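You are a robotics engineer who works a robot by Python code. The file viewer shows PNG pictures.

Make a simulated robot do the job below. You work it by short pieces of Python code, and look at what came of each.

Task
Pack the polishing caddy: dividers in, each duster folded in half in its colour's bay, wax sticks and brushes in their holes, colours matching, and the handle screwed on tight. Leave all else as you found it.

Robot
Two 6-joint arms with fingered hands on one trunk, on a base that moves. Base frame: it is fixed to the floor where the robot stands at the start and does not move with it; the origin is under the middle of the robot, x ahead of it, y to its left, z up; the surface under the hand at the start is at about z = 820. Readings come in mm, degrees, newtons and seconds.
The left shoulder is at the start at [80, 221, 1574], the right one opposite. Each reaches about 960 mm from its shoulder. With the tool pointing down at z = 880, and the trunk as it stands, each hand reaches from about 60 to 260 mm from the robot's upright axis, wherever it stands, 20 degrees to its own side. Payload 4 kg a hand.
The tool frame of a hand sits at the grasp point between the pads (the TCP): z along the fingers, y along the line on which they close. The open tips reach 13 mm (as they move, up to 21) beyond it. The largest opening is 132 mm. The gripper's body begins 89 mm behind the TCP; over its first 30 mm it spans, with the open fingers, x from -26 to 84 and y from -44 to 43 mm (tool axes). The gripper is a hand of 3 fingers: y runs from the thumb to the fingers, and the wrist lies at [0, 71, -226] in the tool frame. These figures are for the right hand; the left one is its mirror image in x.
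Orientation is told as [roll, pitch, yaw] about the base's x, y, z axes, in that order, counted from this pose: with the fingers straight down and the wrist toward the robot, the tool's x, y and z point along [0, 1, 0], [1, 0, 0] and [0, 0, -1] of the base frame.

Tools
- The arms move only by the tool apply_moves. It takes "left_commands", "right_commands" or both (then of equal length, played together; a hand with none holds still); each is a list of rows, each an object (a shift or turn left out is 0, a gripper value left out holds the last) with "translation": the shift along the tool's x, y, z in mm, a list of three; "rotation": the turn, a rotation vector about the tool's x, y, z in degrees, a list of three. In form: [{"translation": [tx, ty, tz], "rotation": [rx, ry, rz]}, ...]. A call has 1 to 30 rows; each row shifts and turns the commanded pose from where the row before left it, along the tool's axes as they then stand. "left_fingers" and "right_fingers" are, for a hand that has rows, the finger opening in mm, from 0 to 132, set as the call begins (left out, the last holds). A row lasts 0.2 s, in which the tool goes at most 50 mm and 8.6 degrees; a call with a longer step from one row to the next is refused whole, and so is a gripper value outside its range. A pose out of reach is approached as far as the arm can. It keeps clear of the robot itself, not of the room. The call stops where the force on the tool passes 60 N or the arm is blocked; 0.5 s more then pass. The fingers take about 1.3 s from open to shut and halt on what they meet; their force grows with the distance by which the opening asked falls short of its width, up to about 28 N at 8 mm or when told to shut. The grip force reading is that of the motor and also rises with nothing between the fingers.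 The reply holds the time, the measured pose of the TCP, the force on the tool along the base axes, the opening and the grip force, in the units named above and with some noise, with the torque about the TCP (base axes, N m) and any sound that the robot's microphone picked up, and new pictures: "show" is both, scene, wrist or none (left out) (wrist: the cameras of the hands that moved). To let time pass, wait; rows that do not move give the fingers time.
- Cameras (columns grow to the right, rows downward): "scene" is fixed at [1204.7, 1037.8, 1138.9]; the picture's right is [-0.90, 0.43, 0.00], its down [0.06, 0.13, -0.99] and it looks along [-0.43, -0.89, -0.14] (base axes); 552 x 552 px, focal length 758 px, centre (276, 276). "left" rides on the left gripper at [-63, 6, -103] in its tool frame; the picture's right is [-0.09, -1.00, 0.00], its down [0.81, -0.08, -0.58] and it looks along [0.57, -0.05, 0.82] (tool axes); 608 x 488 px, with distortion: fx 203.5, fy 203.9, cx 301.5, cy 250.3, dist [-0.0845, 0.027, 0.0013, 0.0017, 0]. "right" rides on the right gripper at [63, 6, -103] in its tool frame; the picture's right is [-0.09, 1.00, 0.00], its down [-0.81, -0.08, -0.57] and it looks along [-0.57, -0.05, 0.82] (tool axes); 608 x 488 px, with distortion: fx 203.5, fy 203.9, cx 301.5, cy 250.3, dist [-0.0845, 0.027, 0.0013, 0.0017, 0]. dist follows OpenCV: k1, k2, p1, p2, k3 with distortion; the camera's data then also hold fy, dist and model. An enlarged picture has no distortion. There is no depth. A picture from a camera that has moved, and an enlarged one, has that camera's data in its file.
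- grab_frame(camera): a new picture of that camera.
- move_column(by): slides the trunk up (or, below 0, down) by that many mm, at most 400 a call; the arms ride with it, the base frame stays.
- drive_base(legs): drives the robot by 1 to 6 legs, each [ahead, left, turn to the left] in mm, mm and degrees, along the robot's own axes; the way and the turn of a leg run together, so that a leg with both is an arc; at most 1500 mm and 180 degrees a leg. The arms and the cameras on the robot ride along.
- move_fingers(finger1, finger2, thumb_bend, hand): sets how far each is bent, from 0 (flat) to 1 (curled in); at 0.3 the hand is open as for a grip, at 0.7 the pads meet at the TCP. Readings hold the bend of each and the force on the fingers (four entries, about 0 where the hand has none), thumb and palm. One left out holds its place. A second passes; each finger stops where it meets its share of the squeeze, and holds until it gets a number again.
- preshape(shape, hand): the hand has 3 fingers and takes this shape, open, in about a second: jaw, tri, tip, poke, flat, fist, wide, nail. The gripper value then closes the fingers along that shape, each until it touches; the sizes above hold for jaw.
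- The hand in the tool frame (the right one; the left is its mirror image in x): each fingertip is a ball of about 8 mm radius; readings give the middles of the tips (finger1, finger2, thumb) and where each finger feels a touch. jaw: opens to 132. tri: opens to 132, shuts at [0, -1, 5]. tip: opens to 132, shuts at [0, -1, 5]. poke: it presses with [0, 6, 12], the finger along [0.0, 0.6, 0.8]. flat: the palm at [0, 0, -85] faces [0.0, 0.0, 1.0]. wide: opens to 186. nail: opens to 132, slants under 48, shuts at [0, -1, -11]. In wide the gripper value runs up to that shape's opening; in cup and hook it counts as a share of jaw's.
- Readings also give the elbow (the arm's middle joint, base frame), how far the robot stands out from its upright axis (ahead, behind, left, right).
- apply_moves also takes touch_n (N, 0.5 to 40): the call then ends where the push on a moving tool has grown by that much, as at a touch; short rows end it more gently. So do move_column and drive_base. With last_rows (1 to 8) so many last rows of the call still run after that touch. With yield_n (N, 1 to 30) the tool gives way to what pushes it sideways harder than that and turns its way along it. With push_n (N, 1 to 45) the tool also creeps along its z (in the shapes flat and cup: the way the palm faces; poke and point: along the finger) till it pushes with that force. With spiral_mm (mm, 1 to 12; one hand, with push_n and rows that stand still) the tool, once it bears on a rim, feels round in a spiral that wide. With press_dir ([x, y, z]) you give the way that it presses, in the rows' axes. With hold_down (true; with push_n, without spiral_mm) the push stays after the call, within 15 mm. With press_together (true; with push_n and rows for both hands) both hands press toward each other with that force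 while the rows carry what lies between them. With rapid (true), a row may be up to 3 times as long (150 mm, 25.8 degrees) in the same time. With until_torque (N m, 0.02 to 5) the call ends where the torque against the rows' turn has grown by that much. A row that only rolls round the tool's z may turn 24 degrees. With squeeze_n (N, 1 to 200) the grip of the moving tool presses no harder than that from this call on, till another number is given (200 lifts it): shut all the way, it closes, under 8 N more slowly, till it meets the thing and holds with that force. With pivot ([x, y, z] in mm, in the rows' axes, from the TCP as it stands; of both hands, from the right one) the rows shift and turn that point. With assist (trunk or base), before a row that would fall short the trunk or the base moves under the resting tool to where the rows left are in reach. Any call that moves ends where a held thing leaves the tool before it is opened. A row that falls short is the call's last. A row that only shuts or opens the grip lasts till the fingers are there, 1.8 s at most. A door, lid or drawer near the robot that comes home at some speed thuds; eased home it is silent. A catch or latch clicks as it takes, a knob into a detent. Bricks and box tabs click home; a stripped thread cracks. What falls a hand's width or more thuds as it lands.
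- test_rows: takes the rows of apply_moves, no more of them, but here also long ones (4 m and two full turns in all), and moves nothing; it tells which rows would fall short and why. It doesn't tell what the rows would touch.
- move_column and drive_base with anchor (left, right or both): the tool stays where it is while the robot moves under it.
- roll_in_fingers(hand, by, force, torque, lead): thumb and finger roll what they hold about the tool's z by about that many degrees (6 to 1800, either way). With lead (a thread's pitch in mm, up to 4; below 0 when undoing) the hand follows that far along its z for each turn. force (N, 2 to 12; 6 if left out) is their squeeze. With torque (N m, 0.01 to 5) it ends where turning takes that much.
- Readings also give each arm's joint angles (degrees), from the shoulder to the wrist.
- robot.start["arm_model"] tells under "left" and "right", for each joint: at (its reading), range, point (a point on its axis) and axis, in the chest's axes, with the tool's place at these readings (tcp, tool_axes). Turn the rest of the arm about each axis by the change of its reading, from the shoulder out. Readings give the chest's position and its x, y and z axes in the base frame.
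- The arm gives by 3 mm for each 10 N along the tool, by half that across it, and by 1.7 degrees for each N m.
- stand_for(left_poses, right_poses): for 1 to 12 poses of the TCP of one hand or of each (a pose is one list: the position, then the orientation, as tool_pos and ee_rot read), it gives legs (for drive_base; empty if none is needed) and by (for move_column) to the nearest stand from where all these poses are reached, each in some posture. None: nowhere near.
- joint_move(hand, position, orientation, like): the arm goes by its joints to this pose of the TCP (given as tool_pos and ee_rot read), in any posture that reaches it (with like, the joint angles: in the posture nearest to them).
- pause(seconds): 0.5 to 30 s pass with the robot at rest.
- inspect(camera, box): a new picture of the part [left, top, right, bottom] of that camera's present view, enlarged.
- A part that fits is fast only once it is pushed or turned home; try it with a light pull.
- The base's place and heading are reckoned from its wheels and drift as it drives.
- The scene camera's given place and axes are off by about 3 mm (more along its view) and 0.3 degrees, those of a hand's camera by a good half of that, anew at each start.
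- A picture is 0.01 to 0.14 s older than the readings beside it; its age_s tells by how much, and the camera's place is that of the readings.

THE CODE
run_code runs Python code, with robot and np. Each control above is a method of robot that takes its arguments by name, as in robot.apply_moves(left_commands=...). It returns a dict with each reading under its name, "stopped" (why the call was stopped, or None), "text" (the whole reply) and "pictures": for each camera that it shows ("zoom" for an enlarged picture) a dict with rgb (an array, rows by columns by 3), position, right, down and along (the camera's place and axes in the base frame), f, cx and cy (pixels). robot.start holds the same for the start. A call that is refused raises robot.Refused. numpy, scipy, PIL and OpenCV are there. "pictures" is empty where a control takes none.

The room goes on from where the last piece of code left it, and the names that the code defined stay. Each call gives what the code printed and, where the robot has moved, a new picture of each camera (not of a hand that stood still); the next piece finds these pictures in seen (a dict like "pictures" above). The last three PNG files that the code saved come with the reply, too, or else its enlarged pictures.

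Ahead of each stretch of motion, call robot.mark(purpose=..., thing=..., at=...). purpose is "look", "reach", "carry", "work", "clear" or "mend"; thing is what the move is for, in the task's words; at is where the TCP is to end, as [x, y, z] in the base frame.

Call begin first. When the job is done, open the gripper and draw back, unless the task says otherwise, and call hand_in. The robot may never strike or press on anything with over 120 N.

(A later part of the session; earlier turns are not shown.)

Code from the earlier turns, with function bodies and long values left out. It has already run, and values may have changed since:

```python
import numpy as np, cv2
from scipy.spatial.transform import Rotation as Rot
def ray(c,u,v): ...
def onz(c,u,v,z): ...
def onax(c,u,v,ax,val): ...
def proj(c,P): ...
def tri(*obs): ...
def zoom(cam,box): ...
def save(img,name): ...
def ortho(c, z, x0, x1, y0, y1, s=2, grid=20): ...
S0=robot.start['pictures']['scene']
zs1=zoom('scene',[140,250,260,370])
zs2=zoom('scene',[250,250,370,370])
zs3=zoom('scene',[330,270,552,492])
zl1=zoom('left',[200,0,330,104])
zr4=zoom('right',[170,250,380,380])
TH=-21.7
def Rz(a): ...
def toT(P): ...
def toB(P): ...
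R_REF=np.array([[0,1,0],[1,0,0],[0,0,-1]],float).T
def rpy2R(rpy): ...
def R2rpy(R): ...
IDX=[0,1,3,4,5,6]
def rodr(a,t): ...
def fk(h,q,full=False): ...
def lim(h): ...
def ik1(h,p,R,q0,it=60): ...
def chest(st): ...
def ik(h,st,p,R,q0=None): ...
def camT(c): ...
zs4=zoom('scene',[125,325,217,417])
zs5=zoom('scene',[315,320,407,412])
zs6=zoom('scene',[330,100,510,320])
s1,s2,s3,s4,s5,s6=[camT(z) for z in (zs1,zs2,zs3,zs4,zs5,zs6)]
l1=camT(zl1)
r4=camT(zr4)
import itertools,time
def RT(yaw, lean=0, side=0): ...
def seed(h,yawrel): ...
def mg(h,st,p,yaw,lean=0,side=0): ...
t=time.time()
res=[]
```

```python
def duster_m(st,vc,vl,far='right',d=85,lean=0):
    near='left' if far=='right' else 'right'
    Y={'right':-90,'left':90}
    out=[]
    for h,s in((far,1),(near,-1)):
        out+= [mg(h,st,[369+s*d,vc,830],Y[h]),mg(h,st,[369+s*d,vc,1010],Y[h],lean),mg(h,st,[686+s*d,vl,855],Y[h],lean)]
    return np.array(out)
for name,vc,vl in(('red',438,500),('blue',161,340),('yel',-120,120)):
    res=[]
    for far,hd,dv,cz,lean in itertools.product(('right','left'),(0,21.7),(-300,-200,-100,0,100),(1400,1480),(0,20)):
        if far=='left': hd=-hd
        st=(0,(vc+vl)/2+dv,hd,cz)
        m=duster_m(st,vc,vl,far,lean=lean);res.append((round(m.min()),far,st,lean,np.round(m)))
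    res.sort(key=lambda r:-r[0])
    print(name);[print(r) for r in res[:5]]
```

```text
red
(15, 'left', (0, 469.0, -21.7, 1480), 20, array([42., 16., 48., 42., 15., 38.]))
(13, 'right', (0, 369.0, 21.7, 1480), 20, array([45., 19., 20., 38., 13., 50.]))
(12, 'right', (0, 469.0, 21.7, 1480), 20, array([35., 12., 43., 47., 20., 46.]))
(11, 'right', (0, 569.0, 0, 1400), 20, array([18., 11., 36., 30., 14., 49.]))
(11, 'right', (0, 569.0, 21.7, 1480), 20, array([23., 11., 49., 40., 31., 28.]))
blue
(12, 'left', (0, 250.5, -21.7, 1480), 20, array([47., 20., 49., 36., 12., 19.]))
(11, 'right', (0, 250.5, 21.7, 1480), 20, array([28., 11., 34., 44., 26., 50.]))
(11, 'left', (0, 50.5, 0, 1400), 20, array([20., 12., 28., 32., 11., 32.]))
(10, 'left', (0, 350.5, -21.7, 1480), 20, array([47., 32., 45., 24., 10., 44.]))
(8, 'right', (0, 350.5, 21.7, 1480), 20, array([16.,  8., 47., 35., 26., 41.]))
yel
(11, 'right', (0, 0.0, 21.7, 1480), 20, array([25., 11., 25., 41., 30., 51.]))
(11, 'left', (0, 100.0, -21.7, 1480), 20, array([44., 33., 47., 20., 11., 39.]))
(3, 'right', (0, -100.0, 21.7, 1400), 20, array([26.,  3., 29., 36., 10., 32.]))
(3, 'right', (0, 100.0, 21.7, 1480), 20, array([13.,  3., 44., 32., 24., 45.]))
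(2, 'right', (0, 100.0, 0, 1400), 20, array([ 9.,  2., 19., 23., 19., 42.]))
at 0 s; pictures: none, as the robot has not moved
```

```python
for vb,cz,lean in itertools.product((0,80,130),(1450,1490,1520),(25,)):
    st=(0,vb,21.7,cz)
    ps=[([675,-369,878],-90),([675,-320,878],-90),([675,-320,940],-90),([675,-300,1020],-90),([675,-300,1020],-105),([670,-110,1030],-90),([670,256,1065],-90),([678,393,950],-90),([678,393,877],-90),([678,227,877],-90)]
    print(vb,cz,lean,np.round([mg('right',st,p,y,lean) for p,y in ps]))
st=(0,0,21.7,1574)
for p in ([660,-320,1050],[660,-320,1000]): print(ik('right',st,p,RT(-90,25),seed('right',-112)))
for p in ([400,450,1100],[420,480,1080]):
  for cz in (1574,1480):
    print(ik('left',(0,0,21.7,cz),np.array(p)-[0,0,1574-cz],RT(90,0),seed('left',68)))
```

```text
0 1450 25 [ 20.  22.  15.   8.  17.  20.  42.  18. -41.  60.]
0 1490 25 [ 25.  27.  20.  12.  21.  25.  47. -24. -65.  50.]
0 1520 25 [ 29.  31.  23.  15.  24.  28.  51. -40. -83.  40.]
80 1450 25 [18. 19. 11.  4. 13. 14. 35. 53. 37. 60.]
80 1490 25 [23. 24. 16.  8. 16. 18. 41. 47. -4. 64.]
80 1520 25 [ 29.  28.  20.  11.  19.  22.  45.  38. -36.  57.]
130 1450 25 [19. 18. 10.  2. 11. 10. 32. 55. 52. 56.]
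130 1490 25 [26. 23. 15.  6. 14. 15. 37. 58. 40. 62.]
130 1520 25 [-5. 29. 19.  9. 17. 18. 41. 53. 26. 63.]
(array([ 49.6,  12.6,  89.8,  46.7, -99.5,  62.3]), np.float64(0.011478258593675529), np.float64(15.45230536875502))
(array([ 49.6,  12.3,  81.9,  46. , -93.9,  56.3]), np.float64(0.033668019860059795), np.float64(21.13063804029548))
(array([  13.9,   20.4,   91.7,   42.6, -115. ,   77.3]), np.float64(75.20900801193146), np.float64(0.0))
(array([  13.9,   20.4,   91.7,   42.6, -115. ,   77.3]), np.float64(75.20900801193146), np.float64(0.0))
(array([  15. ,   24.7,   81.1,   39.2, -115. ,   71.2]), np.float64(54.85995052383972), np.float64(0.0))
(array([  15. ,   24.7,   81.1,   39.2, -115. ,   71.2]), np.float64(54.85995052383972), np.float64(0.0))
at 0 s; pictures: none, as the robot has not moved
```

```python
from scipy.spatial.transform import Slerp
last=robot.start
CMD={}
def pose(h,r=None):
    r=r or last
    return toT(r[h+'_tool_pos']),Rz(TH).T@rpy2R(r[h+'_ee_rot'])
def cur(h):
    return CMD[h] if h in CMD else pose(h)
def curve(p0,R0,wps,rad=40):
    P=[np.array(p0,float)]+[np.array(w[0],float) for w in wps];Rs=[R0]
    for w in wps: Rs.append(w[1] if len(w)>1 and w[1] is not None else Rs[-1])
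    n=len(P)-1;sl=Slerp(np.arange(n+1),Rot.from_matrix(np.array(Rs)))
    s=np.linspace(0,n,n*200+1);pts=np.array([np.interp(s,np.arange(n+1),np.array(P)[:,k]) for k in range(3)]).T
    for i in range(1,n):
        l0=np.linalg.norm(P[i]-P[i-1]);l1=np.linalg.norm(P[i+1]-P[i])
        if min(l0,l1)<1e-6: continue
        rr=wps[i-1][2] if len(wps[i-1])>2 else rad
        if rr<=0: continue
        a=min(.5,rr/l0);b=min(.5,rr/l1);A=P[i]+(P[i-1]-P[i])*a;B=P[i]+(P[i+1]-P[i])*b
        m=(s>=i-a)&(s<=i+b);t=np.where(s[m]<i,(s[m]-(i-a))/a/2,.5+(s[m]-i)/b/2)[:,None]
        pts[m]=(1-t)**2*A+2*t*(1-t)*P[i]+t*t*B
    return pts,sl(s)
def plan(paths,step=35,deg=7,rad=40,ease=True,n=None):
    C={h:curve(*cur(h),w,rad) for h,w in paths.items()}
    same=len({len(c[0]) for c in C.values()})==1
    cost={}
    for h,(p,R) in C.items():
        cost[h]=np.maximum(np.linalg.norm(np.diff(p,axis=0),axis=1)/step,np.degrees((R[:-1].inv()*R[1:]).magnitude())/deg)+1e-9
    if same:
        c=np.max(list(cost.values()),axis=0);cost={h:c for h in cost}
    tot=max(c.sum() for c in cost.values())
    if n is None: n=max(1,int(np.ceil(tot-1e-3)))+(2 if ease and tot>2.5 else 0)
    w=np.ones(n)
    if ease and n>=5: w[0]=w[-1]=.35;w[1]=w[-2]=.75
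    f=np.cumsum(w)/w.sum();out={}
    for h,(p,R) in C.items():
        cs=np.r_[0,np.cumsum(cost[h])];x=np.interp(f*cs[-1],cs,np.arange(len(cs)))
        sl=Slerp(np.arange(len(cs)),R)
        out[h]=[(np.array([np.interp(xx,np.arange(len(cs)),p[:,k]) for k in range(3)]),sl(min(xx,len(cs)-1)).as_matrix()) for xx in x]
    return out
def rows_of(h,poses,start=None):
    p,R=start or cur(h);rows=[]
    for q,Q in poses:
        rows.append({'translation':[float(x) for x in R.T@(q-p)],'rotation':[float(x) for x in Rot.from_matrix(R.T@Q).as_rotvec(degrees=True)]});p,R=q,Q
    return rows
def status(r,hs=('left','right')):
    for h in hs:
        p,R=pose(h,r);e=''
        if h in CMD: e=' err %s %s'%(np.round(p-CMD[h][0],1),np.round(Rot.from_matrix(R@CMD[h][1].T).as_rotvec(degrees=True),1))
        print(h,'T',p,'rpy',R2rpy(R),'F',toT(r[h+'_ft_force']),'M',np.round(toT(r[h+'_moment'])*100,0),'w',r[h+'_grip_width'],'gf',r[h+'_grip_force'],'q',np.round(np.array(r[h+'_joint angles'])[IDX]),e)
    extra=[l for l in r['text'].split('\n') if not l.startswith(('left_','right_','time_s','trunk travel','robot x','stands out','chest '))]
    print('t',r['time_s'],'stopped',r['stopped'],'chest z',r['chest position'][2],extra)
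def test(paths,**k):
    pl=plan(paths,**k);print(robot.test_rows(**{h+'_commands':rows_of(h,p) for h,p in pl.items()})['text'])
def run(pl,fingers=None,hold=0,quiet=False,**kw):
    global last
    pl={h:p+[p[-1]]*hold for h,p in pl.items()}
    n=len(next(iter(pl.values())))
    for i in range(0,n,30):
        a={h+'_commands':rows_of(h,p[i:i+30]) for h,p in pl.items()}
        if fingers and i==0: a.update({h+'_fingers':v for h,v in fingers.items()})
        last=r=robot.apply_moves(**a,**kw)
        for h,p in pl.items():
            CMD[h]=p[i:i+30][-1]
            if r['stopped'] or any(k in kw for k in('push_n','yield_n','spiral_mm')) or np.linalg.norm(pose(h)[0]-CMD[h][0])>6: CMD.pop(h)
        if r['stopped']: break
    if not quiet: status(r,list(pl))
    return r
def go(paths,fingers=None,step=35,deg=7,rad=40,ease=True,n=None,**kw):
    return run(plan(paths,step,deg,rad,ease,n),fingers,**kw)
def still(hs,n=1): return {h:[cur(h)]*n for h in hs}
def mark(purpose,thing,pT): robot.mark(purpose=purpose,thing=thing,at=[float(x) for x in toB(pT)])
def stand():
    x,y,hd=last['robot x, y, heading'];p=toT([x,y,0]);return (p[0],p[1],hd-TH,last['chest position'][2])
def grab(cam): return camT(robot.grab_frame(camera=cam)['pictures'][cam])
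def zoomT(cam,box): return camT(zoom(cam,box))
def zoomat(cam,P,w):
    c=grab(cam);u,v=proj(c,P);H,W=c['rgb'].shape[:2];h=w*H/W
    l=int(np.clip(u-w/2,0,W-w));t=int(np.clip(v-h/2,0,H-h))
    return zoomT(cam,[l,t,l+int(w),t+int(h)])
print(stand())
for y,l in((90,25),(110,20),(120,20)):
  print([round(mg('left',(0,0,21.7,1574),p,y,l)) for p in([400,450,1100],[450,480,1120])])
P1={'right':[([670,-130,1030],RT(-10,10)),([660,-320,1060],RT(-90,25))],'left':[([470,485,1030],RT(50,12)),([450,480,1120],RT(110,20))]}
test(P1)
```

```text
(np.float64(1.3349008688653718), np.float64(-1.1908147086354266), 21.8, 1574.1)
[-8, -3]
[7, 8]
[13, 14]
left hand would fall short: row 1, 2, 3, 4, 5, 6, 7, 8, 9, 10, 11, 12, 13, 14, 15, 16, 17, 18 (row 1: joint 5 at its end (1 is at the shoulder); short by 3.0 mm and 1.0 degrees; another posture of the arm reaches the last pose; with assist the robot looks for a place from which the rows are in reach)
right hand would fall short: row 1, 2, 3, 4, 5, 6 (row 1: joint 5 at its end (1 is at the shoulder); short by 5.0 mm and 2.0 degrees; another posture of the arm reaches the last pose; with assist the robot looks for a place from which the rows are in reach)
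left fingertips at the last pose, as now bent (base frame): [[610.0, 352.0, 1112.0], [587.0, 352.0, 1105.0], [591.0, 204.0, 1127.0]]
right fingertips at the last pose, as now bent (base frame): [[477.0, -615.0, 1061.0], [456.0, -607.0, 1051.0], [521.0, -472.0, 1057.0]]
at 0 s; pictures: scene
```

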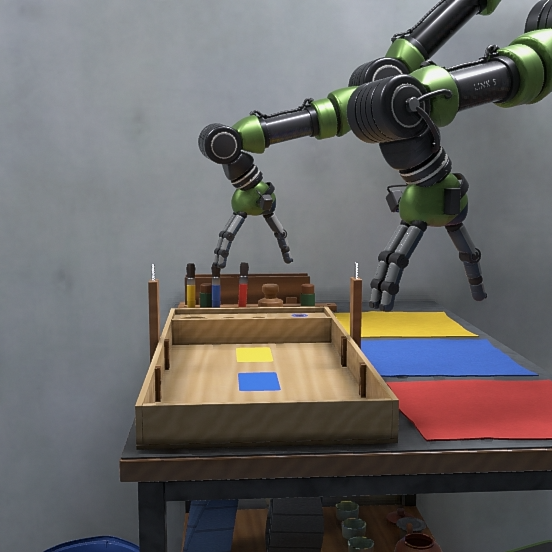

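```python
def check(pl,st=None):
    out={}
    for h,ps in pl.items():
        q=np.array(last[h+'_joint angles'])[IDX];ms=[]
        for p,R in ps:
            q,e,m=ik(h,st or stand(),p,R,q);ms.append(round(m) if e<1 else -round(e))
        print(h,ms,'q end',np.round(q));out[h]=q
    return out
P1={'right':[([690,-92,1005],RT(15,16)),([685,-170,1040],RT(-35,25)),([660,-320,1060],RT(-90,25))],
    'left':[([490,487,1015],RT(32,16)),([490,485,1050],RT(70,25)),([470,480,1130],RT(120,22))]}
pl=plan(P1,deg=7.5);check(pl);test(P1,deg=7.5)
```

```text
right [-6, -17, -19, -18, -20, -19, -15, -10, -2, 1, 3, 4, 5, 6, 8, 10, 12, 14, 14] q end [  50.   13.   92.   47. -101.   64.]
left [-4, -17, -21, -20, -20, -18, -15, -10, -4, 0, 2, 3, 5, 6, 8, 11, 13, 15, 16] q end [ 19.  16.  97.  54. -99.  89.]
left hand would fall short: row 1, 2, 3, 4, 5, 6, 7, 8, 9, 10, 11, 12, 13, 14, 15, 16, 17, 18 (row 1: joint 5 at its end (1 is at the shoulder); short by 4.0 mm and 2.0 degrees; another posture of the arm reaches the last pose; with assist the robot looks for a place from which the rows are in reach)
right hand would fall short: row 1, 2, 3, 4, 5, 6, 7, 10 (row 1: joint 5 at its end (1 is at the shoulder); short by 5.0 mm and 2.0 degrees; another posture of the arm reaches the last pose; with assist the robot looks for a place from which the rows are in reach)
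left fingertips at the last pose, as now bent (base frame): [[616.0, 345.0, 1118.0], [594.0, 341.0, 1110.0], [621.0, 198.0, 1142.0]]
right fingertips at the last pose, as now bent (base frame): [[477.0, -615.0, 1061.0], [457.0, -607.0, 1051.0], [521.0, -472.0, 1057.0]]
at 0 s; pictures: scene
```

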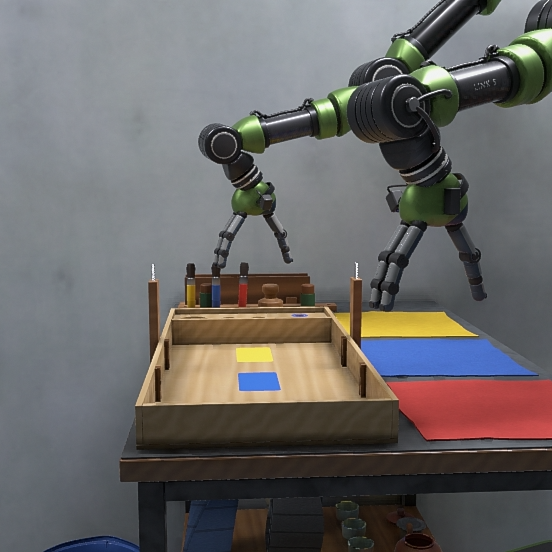

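```python
def fkT(h,q,st=None):
    c,Rc=chest(st or stand());t,R=fk(h,q);return c+Rc@t,Rc@R
def qnow(h): return np.array(last[h+'_joint angles'])[IDX]
def jway(h,p,R,k=6,qs=None,bump=None):
    q0=qnow(h);q1,e,m=ik(h,stand(),p,R,qs if qs is not None else q0)
    assert e<1,(e,q1)
    p0,R0=cur(h);pf,Rf=fkT(h,q0);dp=p0-pf;dr=Rot.from_matrix(R0@Rf.T).as_rotvec();W=[]
    for s in np.linspace(0,1,k+1)[1:]:
        q=q0+(q1-q0)*s
        if bump is not None: q=q+np.array(bump)*4*s*(1-s)
        pp,RR=fkT(h,q);W.append((pp+dp*(1-s),Rot.from_rotvec(dr*(1-s)).as_matrix()@RR))
    W[-1]=(np.array(p,float),R);return W
P1={'right':jway('right',[660,-320,1060],RT(-90,25),bump=[0,-3,3,0,3,0]),'left':jway('left',[470,480,1130],RT(120,22),qs=[19,16,97,54,-99,89],bump=[0,-3,3,0,3,0])}
for h in P1: print([np.round(w[0]) for w in P1[h]])
pl=plan(P1,deg=7.5);check(pl);test(P1,deg=7.5)
```

```text
[array([ 696., -127.,  957.]), array([ 706., -171.,  961.]), array([ 706., -215.,  976.]), array([ 698., -256.,  999.]), array([ 681., -291., 1027.]), array([ 660., -320., 1060.])]
[array([494., 505., 982.]), array([502., 517., 994.]), array([ 502.,  522., 1018.]), array([ 495.,  517., 1049.]), array([ 484.,  503., 1086.]), array([ 470.,  480., 1130.])]
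right [1, 1, 3, 4, 5, 6, 7, 8, 9, 10, 11, 12, 12, 13, 13, 14, 14, 14] q end [  50.   13.   92.   47. -101.   64.]
left [2, 2, 3, 4, 5, 7, 8, 9, 10, 11, 12, 13, 13, 14, 15, 15, 16, 16] q end [ 19.  16.  97.  54. -99.  89.]
every row is in reach
left fingertips at the last pose, as now bent (base frame): [[616.0, 345.0, 1118.0], [594.0, 341.0, 1110.0], [621.0, 198.0, 1142.0]]
right fingertips at the last pose, as now bent (base frame): [[477.0, -615.0, 1062.0], [456.0, -607.0, 1051.0], [521.0, -472.0, 1058.0]]
at 0 s; pictures: scene
```

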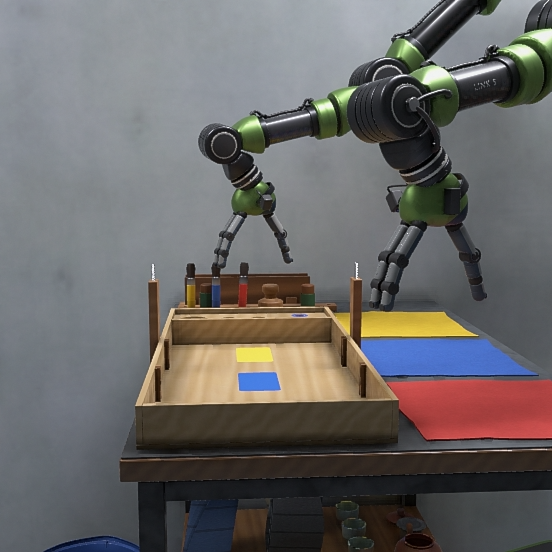

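```python
W=jway('right',[660,-320,1060],RT(-90,25),k=10,bump=[0,-6,0,0,1,0])
W=[fkT('right',qnow('right')+[0,-4,3,0,2,0])]+W[1:]
P1['right']=W
pl=plan(P1,deg=7.5)
for p,R in pl['right']:
    print(np.round(p),np.round(p+R@[0,74,13]),np.round(p+R@[0,-75,13]))
check(pl);test(P1,deg=7.5)
```

```text
[668. -89. 957.] [737. -61. 944.] [ 599. -117.  943.]
[660. -99. 944.] [730. -73. 933.] [ 590. -124.  929.]
[ 659. -109.  939.] [732. -92. 930.] [ 587. -127.  922.]
[ 660. -123.  935.] [ 734. -114.  927.] [ 587. -131.  916.]
[ 660. -135.  931.] [ 735. -135.  926.] [ 587. -134.  911.]
[ 658. -151.  926.] [ 733. -160.  923.] [ 586. -142.  904.]
[ 656. -165.  924.] [ 729. -183.  922.] [ 586. -147.  900.]
[ 654. -179.  924.] [ 724. -205.  923.] [ 587. -152.  899.]
[ 653. -192.  926.] [ 719. -226.  927.] [ 590. -157.  900.]
[ 652. -205.  931.] [ 714. -247.  932.] [ 595. -163.  904.]
[ 652. -218.  938.] [ 709. -267.  939.] [ 601. -169.  911.]
[ 652. -232.  947.] [ 703. -287.  949.] [ 608. -176.  921.]
[ 653. -245.  959.] [ 697. -306.  960.] [ 616. -184.  934.]
[ 654. -259.  973.] [ 691. -325.  972.] [ 625. -193.  949.]
[ 656. -273.  990.] [ 685. -342.  987.] [ 635. -203.  968.]
[ 657. -288. 1010.] [ 679. -360. 1005.] [ 645. -215.  990.]
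[ 659. -303. 1032.] [ 672. -376. 1024.] [ 655. -229. 1016.]
[ 660. -315. 1051.] [ 668. -389. 1041.] [ 662. -240. 1038.]
[ 660. -320. 1060.] [ 665. -394. 1048.] [ 665. -245. 1048.]
right [1, 1, 2, 2, 3, 4, 5, 6, 7, 8, 9, 9, 10, 11, 12, 13, 13, 14, 14] q end [  50.   13.   92.   47. -101.   64.]
left [2, 2, 3, 4, 5, 6, 7, 8, 9, 10, 11, 12, 13, 13, 14, 15, 15, 16, 16] q end [ 19.  16.  97.  54. -99.  89.]
every row is in reach
left fingertips at the last pose, as now bent (base frame): [[616.0, 345.0, 1118.0], [594.0, 341.0, 1110.0], [621.0, 198.0, 1142.0]]
right fingertips at the last pose, as now bent (base frame): [[477.0, -615.0, 1061.0], [457.0, -607.0, 1051.0], [521.0, -472.0, 1057.0]]
at 0 s; pictures: scene
```

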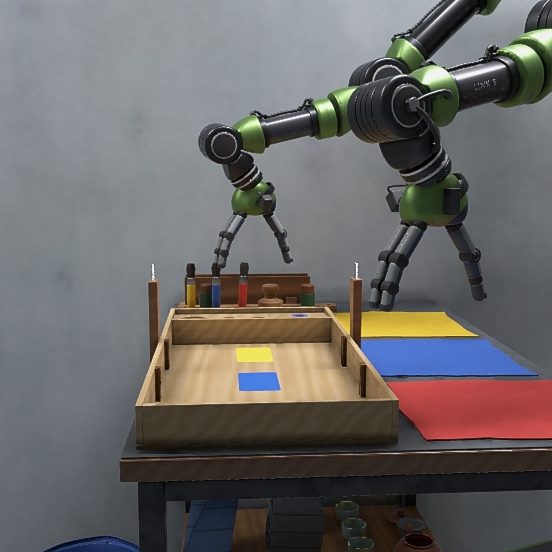

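```python
W=jway('right',[660,-320,1060],RT(-90,25),k=10,bump=[0,5,0,0,0,0])
W=[fkT('right',qnow('right')+[0.5,2,2,1,2,1])]+W[1:]
P1['right']=W
P1['left']=jway('left',[470,480,1130],RT(120,22),k=10,qs=[19,16,97,54,-99,89],bump=[0,2,0,0,0,0])
pl=plan(P1,deg=7.5)
for (p,R),(p2,R2) in zip(pl['right'],pl['left']):
    print(np.round(p),np.round(p+R@[0,74,13]),np.round(p+R@[0,-75,13]),np.round(p2))
check(pl);test(P1,deg=7.5)
```

```text
[684. -86. 972.] [753. -59. 960.] [ 614. -113.  957.] [480. 490. 987.]
[702. -85. 986.] [772. -58. 978.] [ 633. -111.  967.] [489. 497. 991.]
[716. -94. 994.] [788. -72. 991.] [ 647. -115.  972.] [497. 504. 996.]
[ 724. -108.  996.] [798. -95. 996.] [ 653. -121.  971.] [ 502.  508. 1000.]
[ 730. -124.  997.] [ 805. -120.  999.] [ 659. -127.  970.] [ 506.  512. 1004.]
[ 739. -142. 1002.] [ 813. -147. 1006.] [ 669. -137.  971.] [ 511.  518. 1010.]
[ 748. -160. 1010.] [ 822. -173. 1018.] [ 681. -146.  977.] [ 516.  523. 1018.]
[ 755. -178. 1018.] [ 826. -200. 1029.] [ 691. -155.  983.] [ 519.  528. 1027.]
[ 759. -196. 1026.] [ 826. -227. 1038.] [ 700. -165.  989.] [ 521.  531. 1035.]
[ 759. -215. 1033.] [ 822. -254. 1046.] [ 706. -176.  996.] [ 521.  533. 1045.]
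[ 757. -233. 1039.] [ 815. -280. 1052.] [ 709. -186. 1002.] [ 519.  534. 1054.]
[ 751. -251. 1044.] [ 803. -304. 1056.] [ 710. -197. 1009.] [ 516.  532. 1064.]
[ 743. -267. 1049.] [ 788. -327. 1059.] [ 709. -208. 1015.] [ 511.  529. 1074.]
[ 732. -282. 1052.] [ 769. -347. 1059.] [ 705. -217. 1022.] [ 505.  523. 1084.]
[ 717. -295. 1055.] [ 747. -364. 1058.] [ 699. -226. 1028.] [ 498.  516. 1094.]
[ 701. -306. 1057.] [ 723. -377. 1056.] [ 690. -234. 1034.] [ 490.  506. 1105.]
[ 682. -314. 1059.] [ 696. -387. 1053.] [ 679. -240. 1041.] [ 481.  495. 1117.]
[ 667. -318. 1060.] [ 675. -392. 1050.] [ 670. -243. 1046.] [ 473.  485. 1126.]
[ 660. -320. 1060.] [ 665. -394. 1048.] [ 665. -245. 1048.] [ 470.  480. 1130.]
right [1, 1, 1, 1, 2, 3, 4, 5, 6, 6, 7, 8, 9, 10, 11, 12, 13, 14, 14] q end [  50.   13.   92.   47. -101.   64.]
left [2, 2, 2, 3, 3, 4, 4, 5, 6, 7, 8, 9, 10, 11, 12, 13, 15, 15, 16] q end [ 19.  16.  97.  54. -99.  89.]
every row is in reach
left fingertips at the last pose, as now bent (base frame): [[616.0, 345.0, 1118.0], [594.0, 341.0, 1110.0], [621.0, 198.0, 1142.0]]
right fingertips at the last pose, as now bent (base frame): [[477.0, -615.0, 1062.0], [457.0, -607.0, 1051.0], [521.0, -472.0, 1058.0]]
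at 0 s; pictures: scene
```

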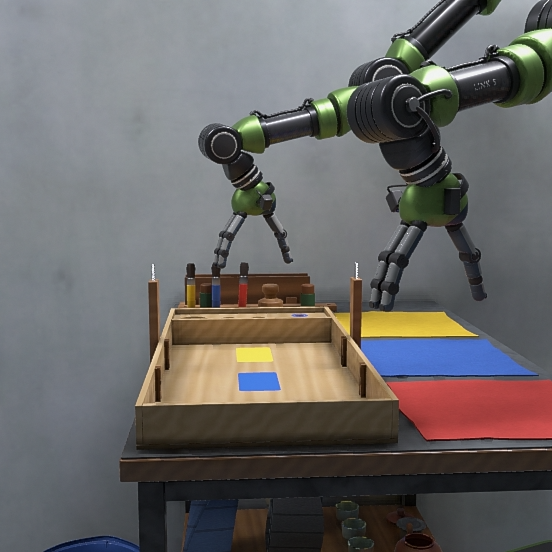

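```python
mark('reach','divider',[660,-320,1060])
r=run(pl,fingers={'right':30,'left':45})
print(r['text'])
```

```text
right T [ 664.1 -307.8 1062. ] rpy [ 25.   -0.2 -89.4] F [-0.4 -0.4  0.6] M [-1. -0. -3.] w 30.7 gf 0.1 q [  50.   12.   92.   48. -101.   64.] 
left T [ 470.   486.6 1128.8] rpy [-19.2  11.1 118.3] F [ 0.2 -0.8 -0.4] M [ 1. -4.  2.] w 45.6 gf 0.0 q [  19.   16.   99.   55. -100.   90.] 
t 4.4 stopped None chest z 1573.1 ["left joints allow a turn about the tool's z of: [20.0, -80.0]", "right joints allow a turn about the tool's z of: [100.0, -30.0]", 'the right wrist leant on something, up to 39 N', 'hardest press of base, trunk or arm so far: 38 N']
time_s: 4.4
left_tool_pos: [616.6, 278.3, 1128.8]
left_ee_rot: [-19.2, 11.1, 96.6]
left_ft_force: [-0.1, -0.8, -0.4]
left_moment: [-0.01, -0.04, 0.02]
left_grip_width: 45.6
left_grip_force: 0.0
left_shape: jaw
left_bend: [0.57, 0.57, 0.56]
left_finger forces: [0.0, 0.0, 0.0, 0.0, 0.0, 0.0]
left_fingertips: [[-12.0, 29.8, 5.2], [12.0, 30.2, 4.7], [-0.2, -31.7, 3.6]]
left_joint angles: [18.8, 15.6, 0.0, 99.0, 54.7, -99.5, 89.5]
left_elbow: [209.0, 268.6, 1220.8]
right_tool_pos: [503.2, -531.5, 1062.0]
right_ee_rot: [25.0, -0.2, -111.1]
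right_ft_force: [-0.5, -0.2, 0.6]
right_moment: [-0.01, 0.0, -0.03]
right_grip_width: 30.7
right_grip_force: 0.1
right_shape: jaw
right_bend: [0.61, 0.61, 0.61]
right_finger forces: [0.0, 0.0, 0.1, 0.0, 0.0, 0.0]
right_fingertips: [[12.2, 22.4, 5.1], [-11.7, 22.6, 5.3], [-0.5, -24.0, 4.5]]
right_joint angles: [49.9, 12.5, 0.0, 92.5, 47.7, -101.4, 63.6]
right_elbow: [160.0, -310.1, 1216.4]
left joints allow a turn about the tool's z of: [20.0, -80.0]
right joints allow a turn about the tool's z of: [100.0, -30.0]
the right wrist leant on something, up to 39 N
trunk travel left (down, up): [-826.0, 14.0]
robot x, y, heading: [-2.0, -0.3, 0.3]
stands out: [658.0, 290.0, 438.0, 632.0]
chest position: [14.6, 8.2, 1573.1]
chest axes: [[1.0, 0.0029, -0.0089], [-0.003, 1.0, -0.0051], [0.0089, 0.0051, 0.9999]]
hardest press of base, trunk or arm so far: 38 N
at 4 s; hardest press of base, trunk or arm so far: 38 N; pictures: scene, right, left
```

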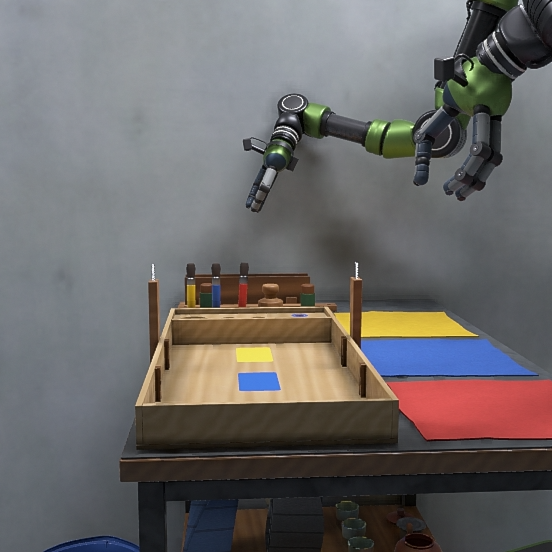

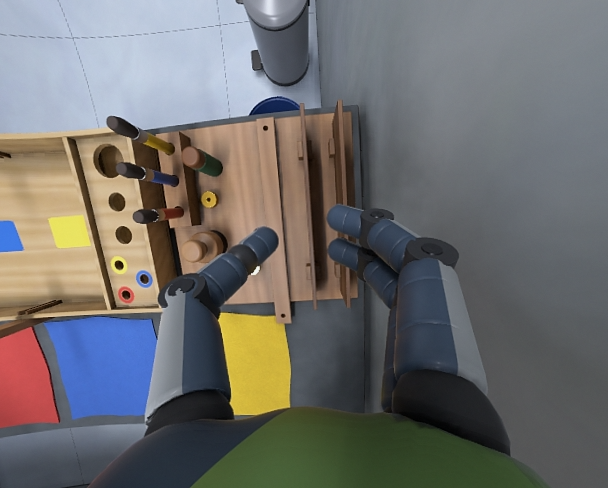

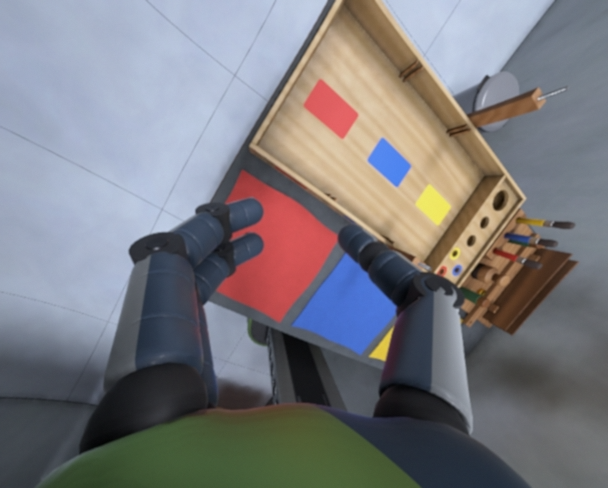

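```python
R1=camT(seen['right']);L1=camT(seen['left'])
print('table end',onz(R1,357,106,820),onz(R1,366,300,820),onz(R1,362,405,820))
print('wall foot',onz(R1,315,5,0),onz(R1,320,100,0))
print('wall foot L',onz(L1,553,3,0),onz(L1,512,68,0))
print('table corners',onz(L1,211,207,820),onz(R1,20,428,820),onz(R1,140,422,820))
c,Rc=chest(stand());print([np.round(c+Rc@p) for p in fk('right',qnow('right'),True)[2]])
p,R=pose('right');print('wrist',p+R@[0,71,-226])
zl3=zoomT('left',[180,280,380,440])
zl4=zoomT('left',[0,250,300,488])
zr6=zoomT('right',[70,90,370,330])
```

```text
table end [ 850.5 -406.3  820. ] [ 511.8 -411.7  820. ] [ 265.9 -402.7  820. ]
wall foot [1742.2 -417.6    0. ] [1285.8 -416.2    0. ]
wall foot L [2404.6 -414.6    0. ] [2100.4 -474.5    0. ]
table corners [405.9 576.6 820. ] [238.2 399.5 820. ] [225.3 122.5 820. ]
[array([ 155., -176., 1677.]), array([ 155., -176., 1574.]), array([ 261., -230., 1216.]), array([ 363., -284., 1208.]), array([ 561., -390., 1269.]), array([ 584., -344., 1221.])]
wrist [ 569.3 -379.1 1267.1]
at 4 s; hardest press of base, trunk or arm so far: 38 N; pictures: 030_zoom.png, 031_zoom.png, 032_zoom.png
```

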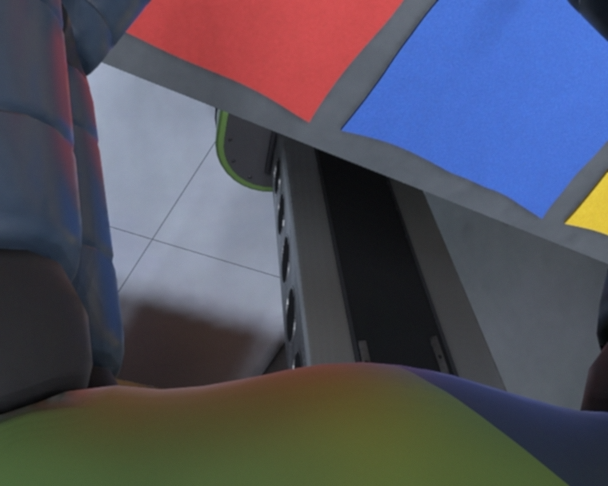

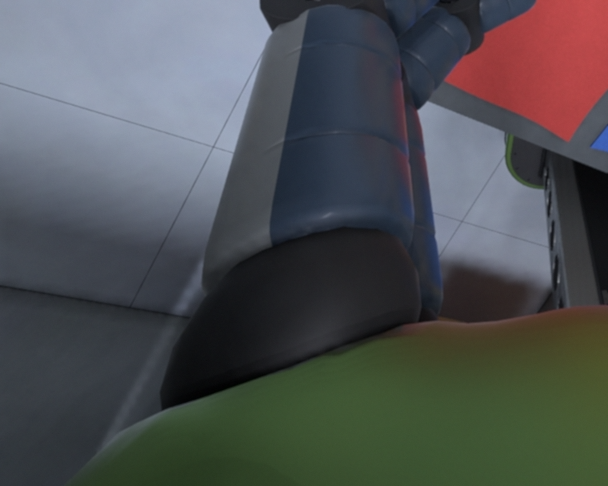

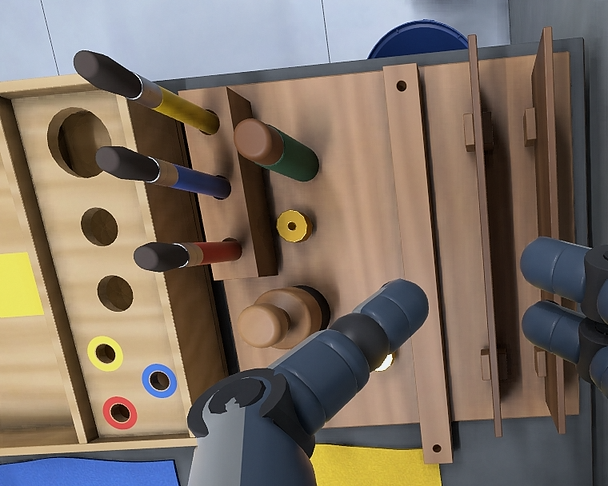

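```python
for z in (150,250,350):
    print(z,[np.round(onz(zl3,*p,z)[:2]) for p in [(217,110),(219,150),(240,182),(272,190),(280,135)]])
sT=camT(S0)
print('far leg',onax(sT,138,540,1,560),onax(sT,165,540,1,560),'table far-left corner',onz(sT,122,458,820))
zs7=zoomT('scene',[130,440,242,552]);zs8=zoomT('scene',[360,360,552,552])
res=[]
for lean,vb,cz in itertools.product((15,25,35),(0,120,240),(1450,1500,1540)):
    st=(0,vb,21.7,cz)
    ps=[([675,-369,878],90),([675,-320,878],90),([675,-320,950],90),([670,-110,1020],90),([670,-110,1020],115),([680,256,970],120),([678,393,940],90),([678,393,877],90),([678,227,940],90),([678,227,877],90)]
    print(lean,vb,cz,np.round([mg('right',st,p,y,lean) for p,y in ps]))
```

```text
150 [array([-194.,  183.]), array([-279.,  130.]), array([-335.,   47.]), array([-327.,  -30.]), array([-193.,   29.])]
250 [array([-132.,  214.]), array([-210.,  166.]), array([-260.,   90.]), array([-253.,   20.]), array([-132.,   74.])]
350 [array([-70., 245.]), array([-140.,  202.]), array([-186.,  134.]), array([-179.,   71.]), array([-70., 119.])]
far leg [840.  560.  707.4] [808.5 560.  706.3] table far-left corner [851.6 589.1 820. ]
15 0 1450 [  41.   37.   28.    5.   20.   24. -120. -118.   -4.  -33.]
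15 0 1500 [  48.   44.   34.   10.   26.  -12. -138. -156.  -27.  -50.]
15 0 1540 [  54.   49.   40.   15.   30.  -29. -143. -177.  -45.  -74.]
15 120 1450 [ 51.  47.  37.  13.  28.  19. -36. -61.   7.  16.]
15 120 1500 [ 57.  54.  44.  18.  34.  24. -56. -78.  14.  25.]
15 120 1540 [  47.   54.   50.   23.   39.   29.  -60. -101.   20.  -12.]
15 240 1450 [46. 51. 47. 21. 36. 22.  8. 19.  9. 17.]
15 240 1500 [ 28.  45.  51.  28.  43.  27.  16. -15.  15.  23.]
15 240 1540 [-23.  27.  51.  33.  48.  32.  10. -34.  20.  30.]
25 0 1450 [  50.   46.   36.   11.   28.   24. -106. -131.   15.  -17.]
25 0 1500 [  57.   52.   43.   17.   33.   20. -125. -152.  -11.  -43.]
25 0 1540 [  62.   58.   48.   21.   37.  -22. -142. -148.  -31.  -65.]
25 120 1450 [ 55.  55.  45.  20.  34.  23. -21. -47.  10.  18.]
25 120 1500 [ 55.  61.  52.  26.  40.  27. -41. -71.  17.  26.]
25 120 1540 [ 54.  60.  58.  31.  45.  31. -60. -93.  22.  18.]
25 240 1450 [45. 49. 49. 29. 36. 28. 11. 19. 14. 22.]
25 240 1500 [40. 49. 49. 36. 42. 33. 17. 19. 20. 28.]
25 240 1540 [ 10.  39.  49.  41.  48.  37.  24. -24.  25.  33.]
35 0 1450 [  58.   55.   44.   19.   35.   25.  -98. -123.   16.  -12.]
35 0 1500 [  67.   62.   52.   24.   41.   26. -118. -146.   15.  -36.]
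35 0 1540 [  68.   67.   58.   29.   45.  -16. -135. -165.  -25.  -58.]
35 120 1450 [ 53.  59.  51.  29.  31.  26. -51. -40.  15.  22.]
35 120 1500 [ 53.  59.  59.  35.  38.  30. -34. -64.  20.  28.]
35 120 1540 [ 53.  59.  59.  40.  43.  33. -52. -86.  25.  28.]
35 240 1450 [42. 46. 46. 36. 34. 33. 14. 22. 20. 27.]
35 240 1500 [42. 46. 46. 42. 40. 37. 20. 29. 26. 32.]
35 240 1540 [ 25.  43.  46.  47.  46.  41.  26. -19.  30.  37.]
at 4 s; hardest press of base, trunk or arm so far: 38 N; pictures: 033_zoom.png, 034_zoom.png
```

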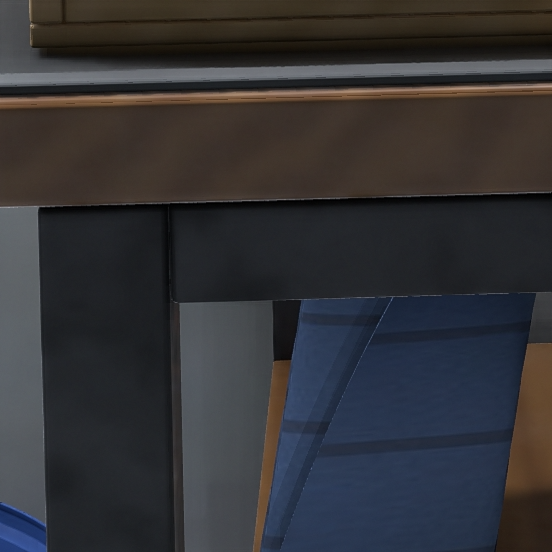

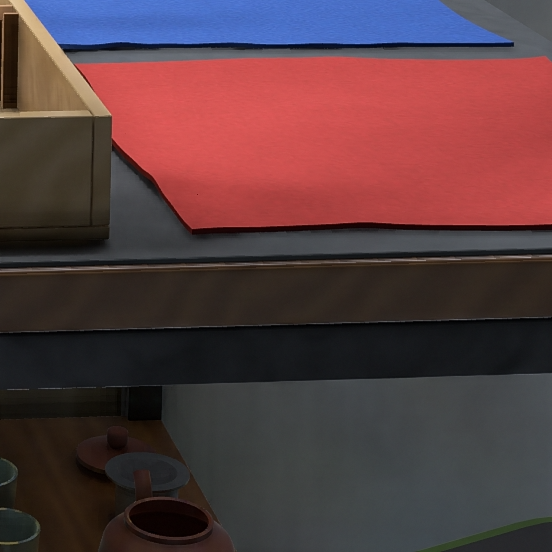

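```python
WALL=-417
def bodypts(h,p,R):
    s=1 if h=='right' else -1
    return [(p+R@np.array(a)*[1,1,1] if False else p+R@np.array([s*a[0],a[1],a[2]]),r) for a,r in [([0,71,-226],55),([0,30,-175],42),([0,0,-120],46),([66,6,-105],24),([0,0,0],30),([0,0,-50],45)]]
def wallgap(h,pl): return [round(min(q[1]-r for q,r in bodypts(h,p,R))-WALL) for p,R in pl[h]]
CMD.pop('right',None)
Pw={'right':[([680,-285,1060],RT(-70,30)),([715,-275,1060],RT(-20,42)),([715,-285,1060],RT(30,42)),([675,-320,1050],RT(90,25))]}
pl=plan(Pw,deg=8);check(pl);print(wallgap('right',pl));test(Pw,deg=8)
s8=zs8
print('leg',onax(s8,125,400,1,-370),onax(s8,162,400,1,-370),onax(s8,162,421,1,-370))
```

```text
right [14, 13, 12, 10, 9, 9, 9, 9, 9, 10, 11, 11, 12, 14, 16, 19, 20, 22, 24, 26, 29, 32, 35, 38, 39] q end [ 32.   8.  96. -37. -76. -91.]
[-13, -5, 5, 14, 23, 31, 40, 48, 55, 61, 70, 79, 88, 89, 87, 84, 79, 74, 69, 64, 60, 57, 54, 52, 51]
every row is in reach
right fingertips at the last pose, as now bent (base frame): [[498.0, -532.0, 1040.0], [518.0, -540.0, 1050.0], [490.0, -580.0, 1046.0]]
leg [ 292.8 -370.   320.7] [ 260.  -370.   319.7] [ 259.5 -370.   300.4]
at 4 s; hardest press of base, trunk or arm so far: 38 N; pictures: scene
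```

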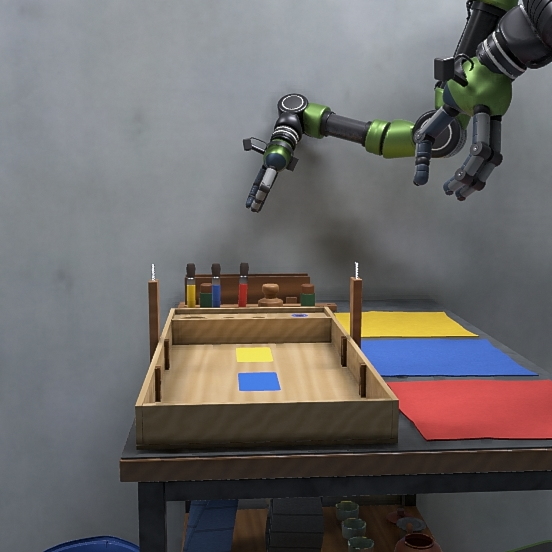

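```python
CMD['right']=(np.array([660,-320,1060.]),RT(-90,25))
Pw={'right':[([675,-280,1060],RT(-72,30)),([715,-275,1060],RT(-20,42)),([715,-285,1060],RT(30,42)),([672,-320,1045],RT(90,22))]}
pl=plan(Pw,deg=8);check(pl)
mark('mend','divider',[672,-320,1045])
r=run(pl);status(r);print(stand(),r['chest axes'])
```

```text
right [14, 13, 12, 11, 10, 9, 9, 9, 9, 10, 10, 11, 12, 13, 15, 17, 20, 20, 22, 24, 26, 28, 31, 34, 36, 37] q end [ 32.   9.  95. -37. -78. -92.]
right T [ 671.  -320.9 1045.7] rpy [-22.3   0.   90. ] F [ 0.6 -0.3  0.2] M [-3. -0. -1.] w 30.7 gf 0.0 q [ 32.   8.  96. -36. -78. -92.]  err [-1.  -0.9  0.7] [-0.  -0.3  0. ]
t 10.9 stopped None chest z 1572.3 ["right joints allow a turn about the tool's z of: [70.0, -60.0]", 'the right wrist leant on something, up to 42 N', 'hardest press of base, trunk or arm so far: 42 N']
left T [ 469.4  478.8 1132.5] rpy [-19.3  10.8 118.3] F [-0.5  0.2 -0.3] M [-1.  3. -1.] w 45.6 gf 0.0 q [ 19.  16.  98.  55. -99.  89.] 
right T [ 671.  -320.9 1045.7] rpy [-22.3   0.   90. ] F [ 0.6 -0.3  0.2] M [-3. -0. -1.] w 30.7 gf 0.0 q [ 32.   8.  96. -36. -78. -92.]  err [-1.  -0.9  0.7] [-0.  -0.3  0. ]
t 10.9 stopped None chest z 1572.3 ["right joints allow a turn about the tool's z of: [70.0, -60.0]", 'the right wrist leant on something, up to 42 N', 'hardest press of base, trunk or arm so far: 42 N']
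(np.float64(0.3868043916326758), np.float64(-1.7833626559434501), 21.8, 1572.3) [[1.0, 0.0, -0.0023], [0.0, 1.0, 0.0002], [0.0023, -0.0002, 1.0]]
at 11 s; hardest press of base, trunk or arm so far: 42 N; pictures: scene, right, left
```

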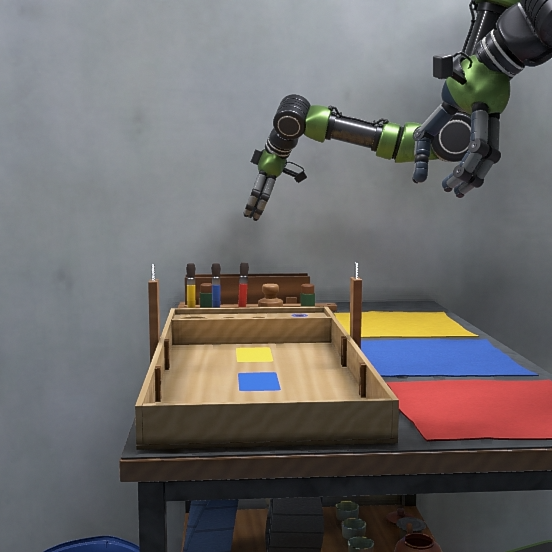

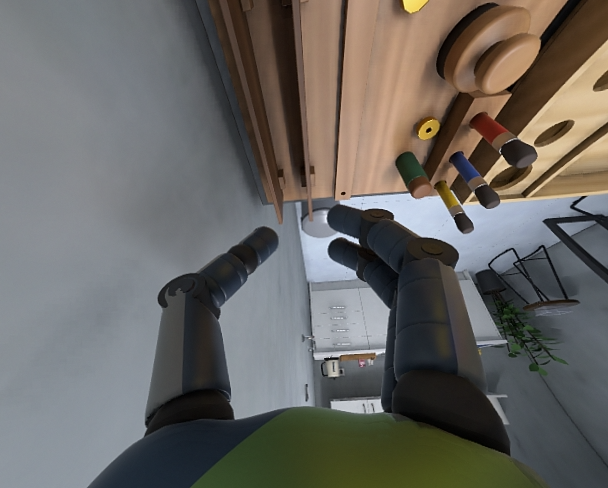

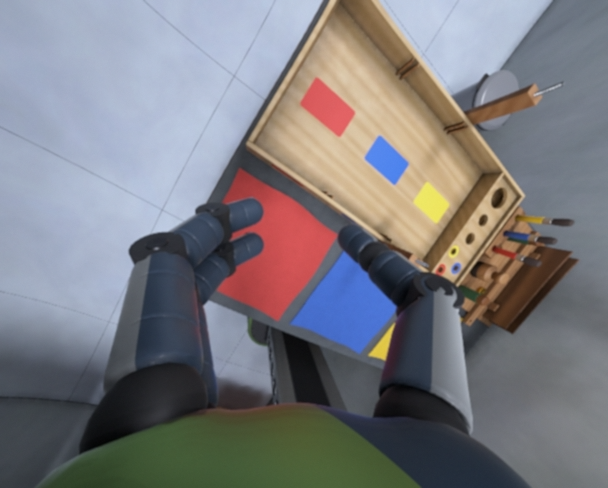

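```python
R2=camT(seen['right'])
zr7=zoomT('right',[190,0,470,225])
a=ortho(zr7,895.7,520,850,-390,-290,3,10);b=ortho(zr6,895.7,520,850,-390,-290,3,10);c=ortho(camT(zr4),895.7,520,850,-390,-290,3,10)
save(np.hstack([a,b,c]),'a.png');save(zr7['rgb'],'b.png')
```

```text
at 11 s; hardest press of base, trunk or arm so far: 42 N; pictures: a.png, b.png
```

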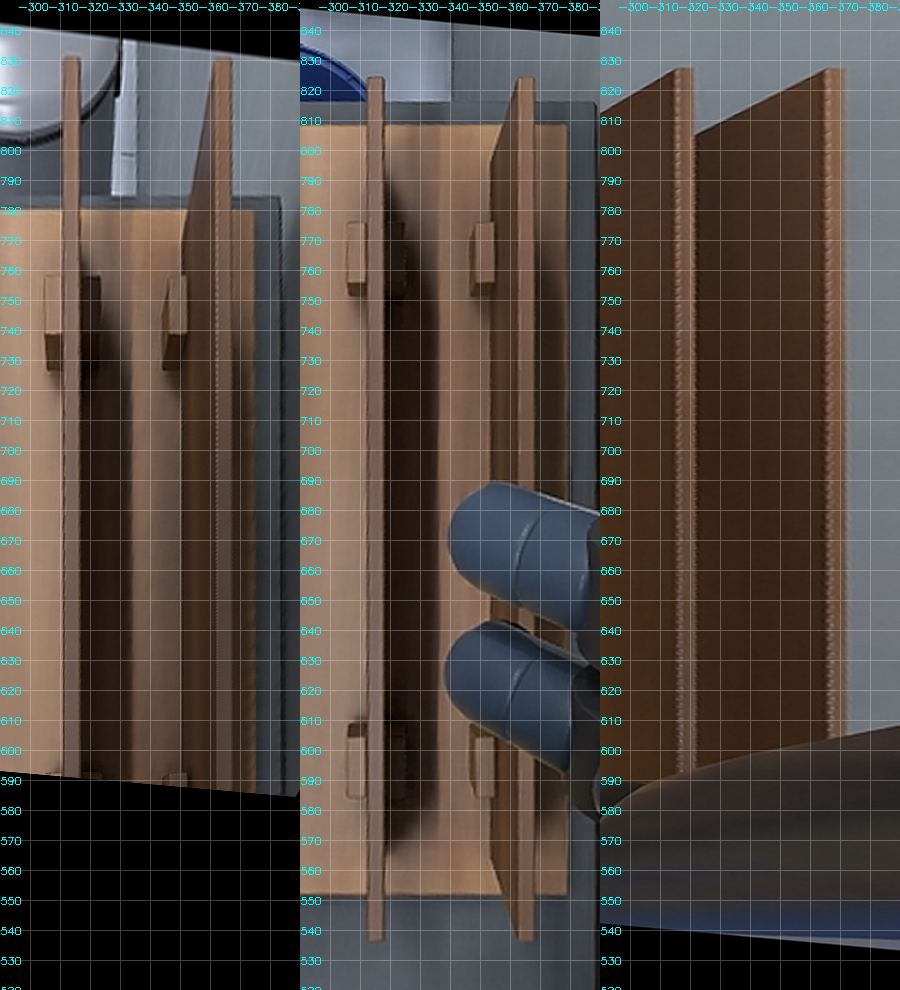

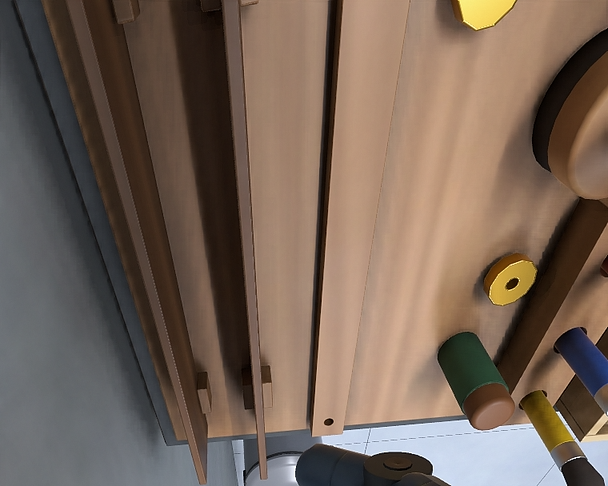

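```python
def column(by,**kw):
    global last
    z0=last['chest position'][2]
    last=r=robot.move_column(by=by,**kw)
    for h in list(CMD):
        if kw.get('anchor') in (h,'both'): continue
        p=CMD[h][0]+[0,0,by]
        if np.linalg.norm(p-pose(h)[0])<3: CMD[h]=(p,CMD[h][1])
        else: CMD.pop(h)
    status(r);return r
mark('reach','divider',[680,-314.5,877])
column(-80)
P={'right':[([676,-314.5,925],RT(90,22)),([680,-314.5,877],RT(90,22))]}
pl=plan(P,step=22);check(pl)
r=run(pl,fingers={'right':26},show='wrist')
```

```text
left T [ 468.6  478.5 1051.8] rpy [-19.4  10.8 118.3] F [-1.1 -0.5 -0.2] M [1. 2. 2.] w 45.6 gf 0.0 q [ 19.  16.  98.  55. -99.  89.] 
right T [ 669.7 -322.2  964.9] rpy [-22.3   0.   90. ] F [-0.6  1.   0.5] M [ 0. -1.  0.] w 30.7 gf 0.0 q [ 32.   8.  96. -36. -78. -93.] 
t 12.6 stopped None chest z 1493.7 ['hardest press of base, trunk or arm so far: 42 N']
right [38, 40, 41, 44, 46, 48, 48] q end [ 31.  10.  79. -40. -67. -82.]
right T [ 680.9 -313.3  877.9] rpy [-21.9   0.   89.9] F [-0.7  0.8  0.3] M [-3.  1.  2.] w 26.3 gf 0.1 q [ 30.  10.  79. -40. -67. -82.]  err [0.9 1.2 0.9] [ 0.   0.1 -0.1]
t 14.3 stopped None chest z 1493.7 ["right joints allow a turn about the tool's z of: [280.0, -60.0]", 'hardest press of base, trunk or arm so far: 42 N']
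at 14 s; hardest press of base, trunk or arm so far: 42 N; pictures: scene, right, left
```

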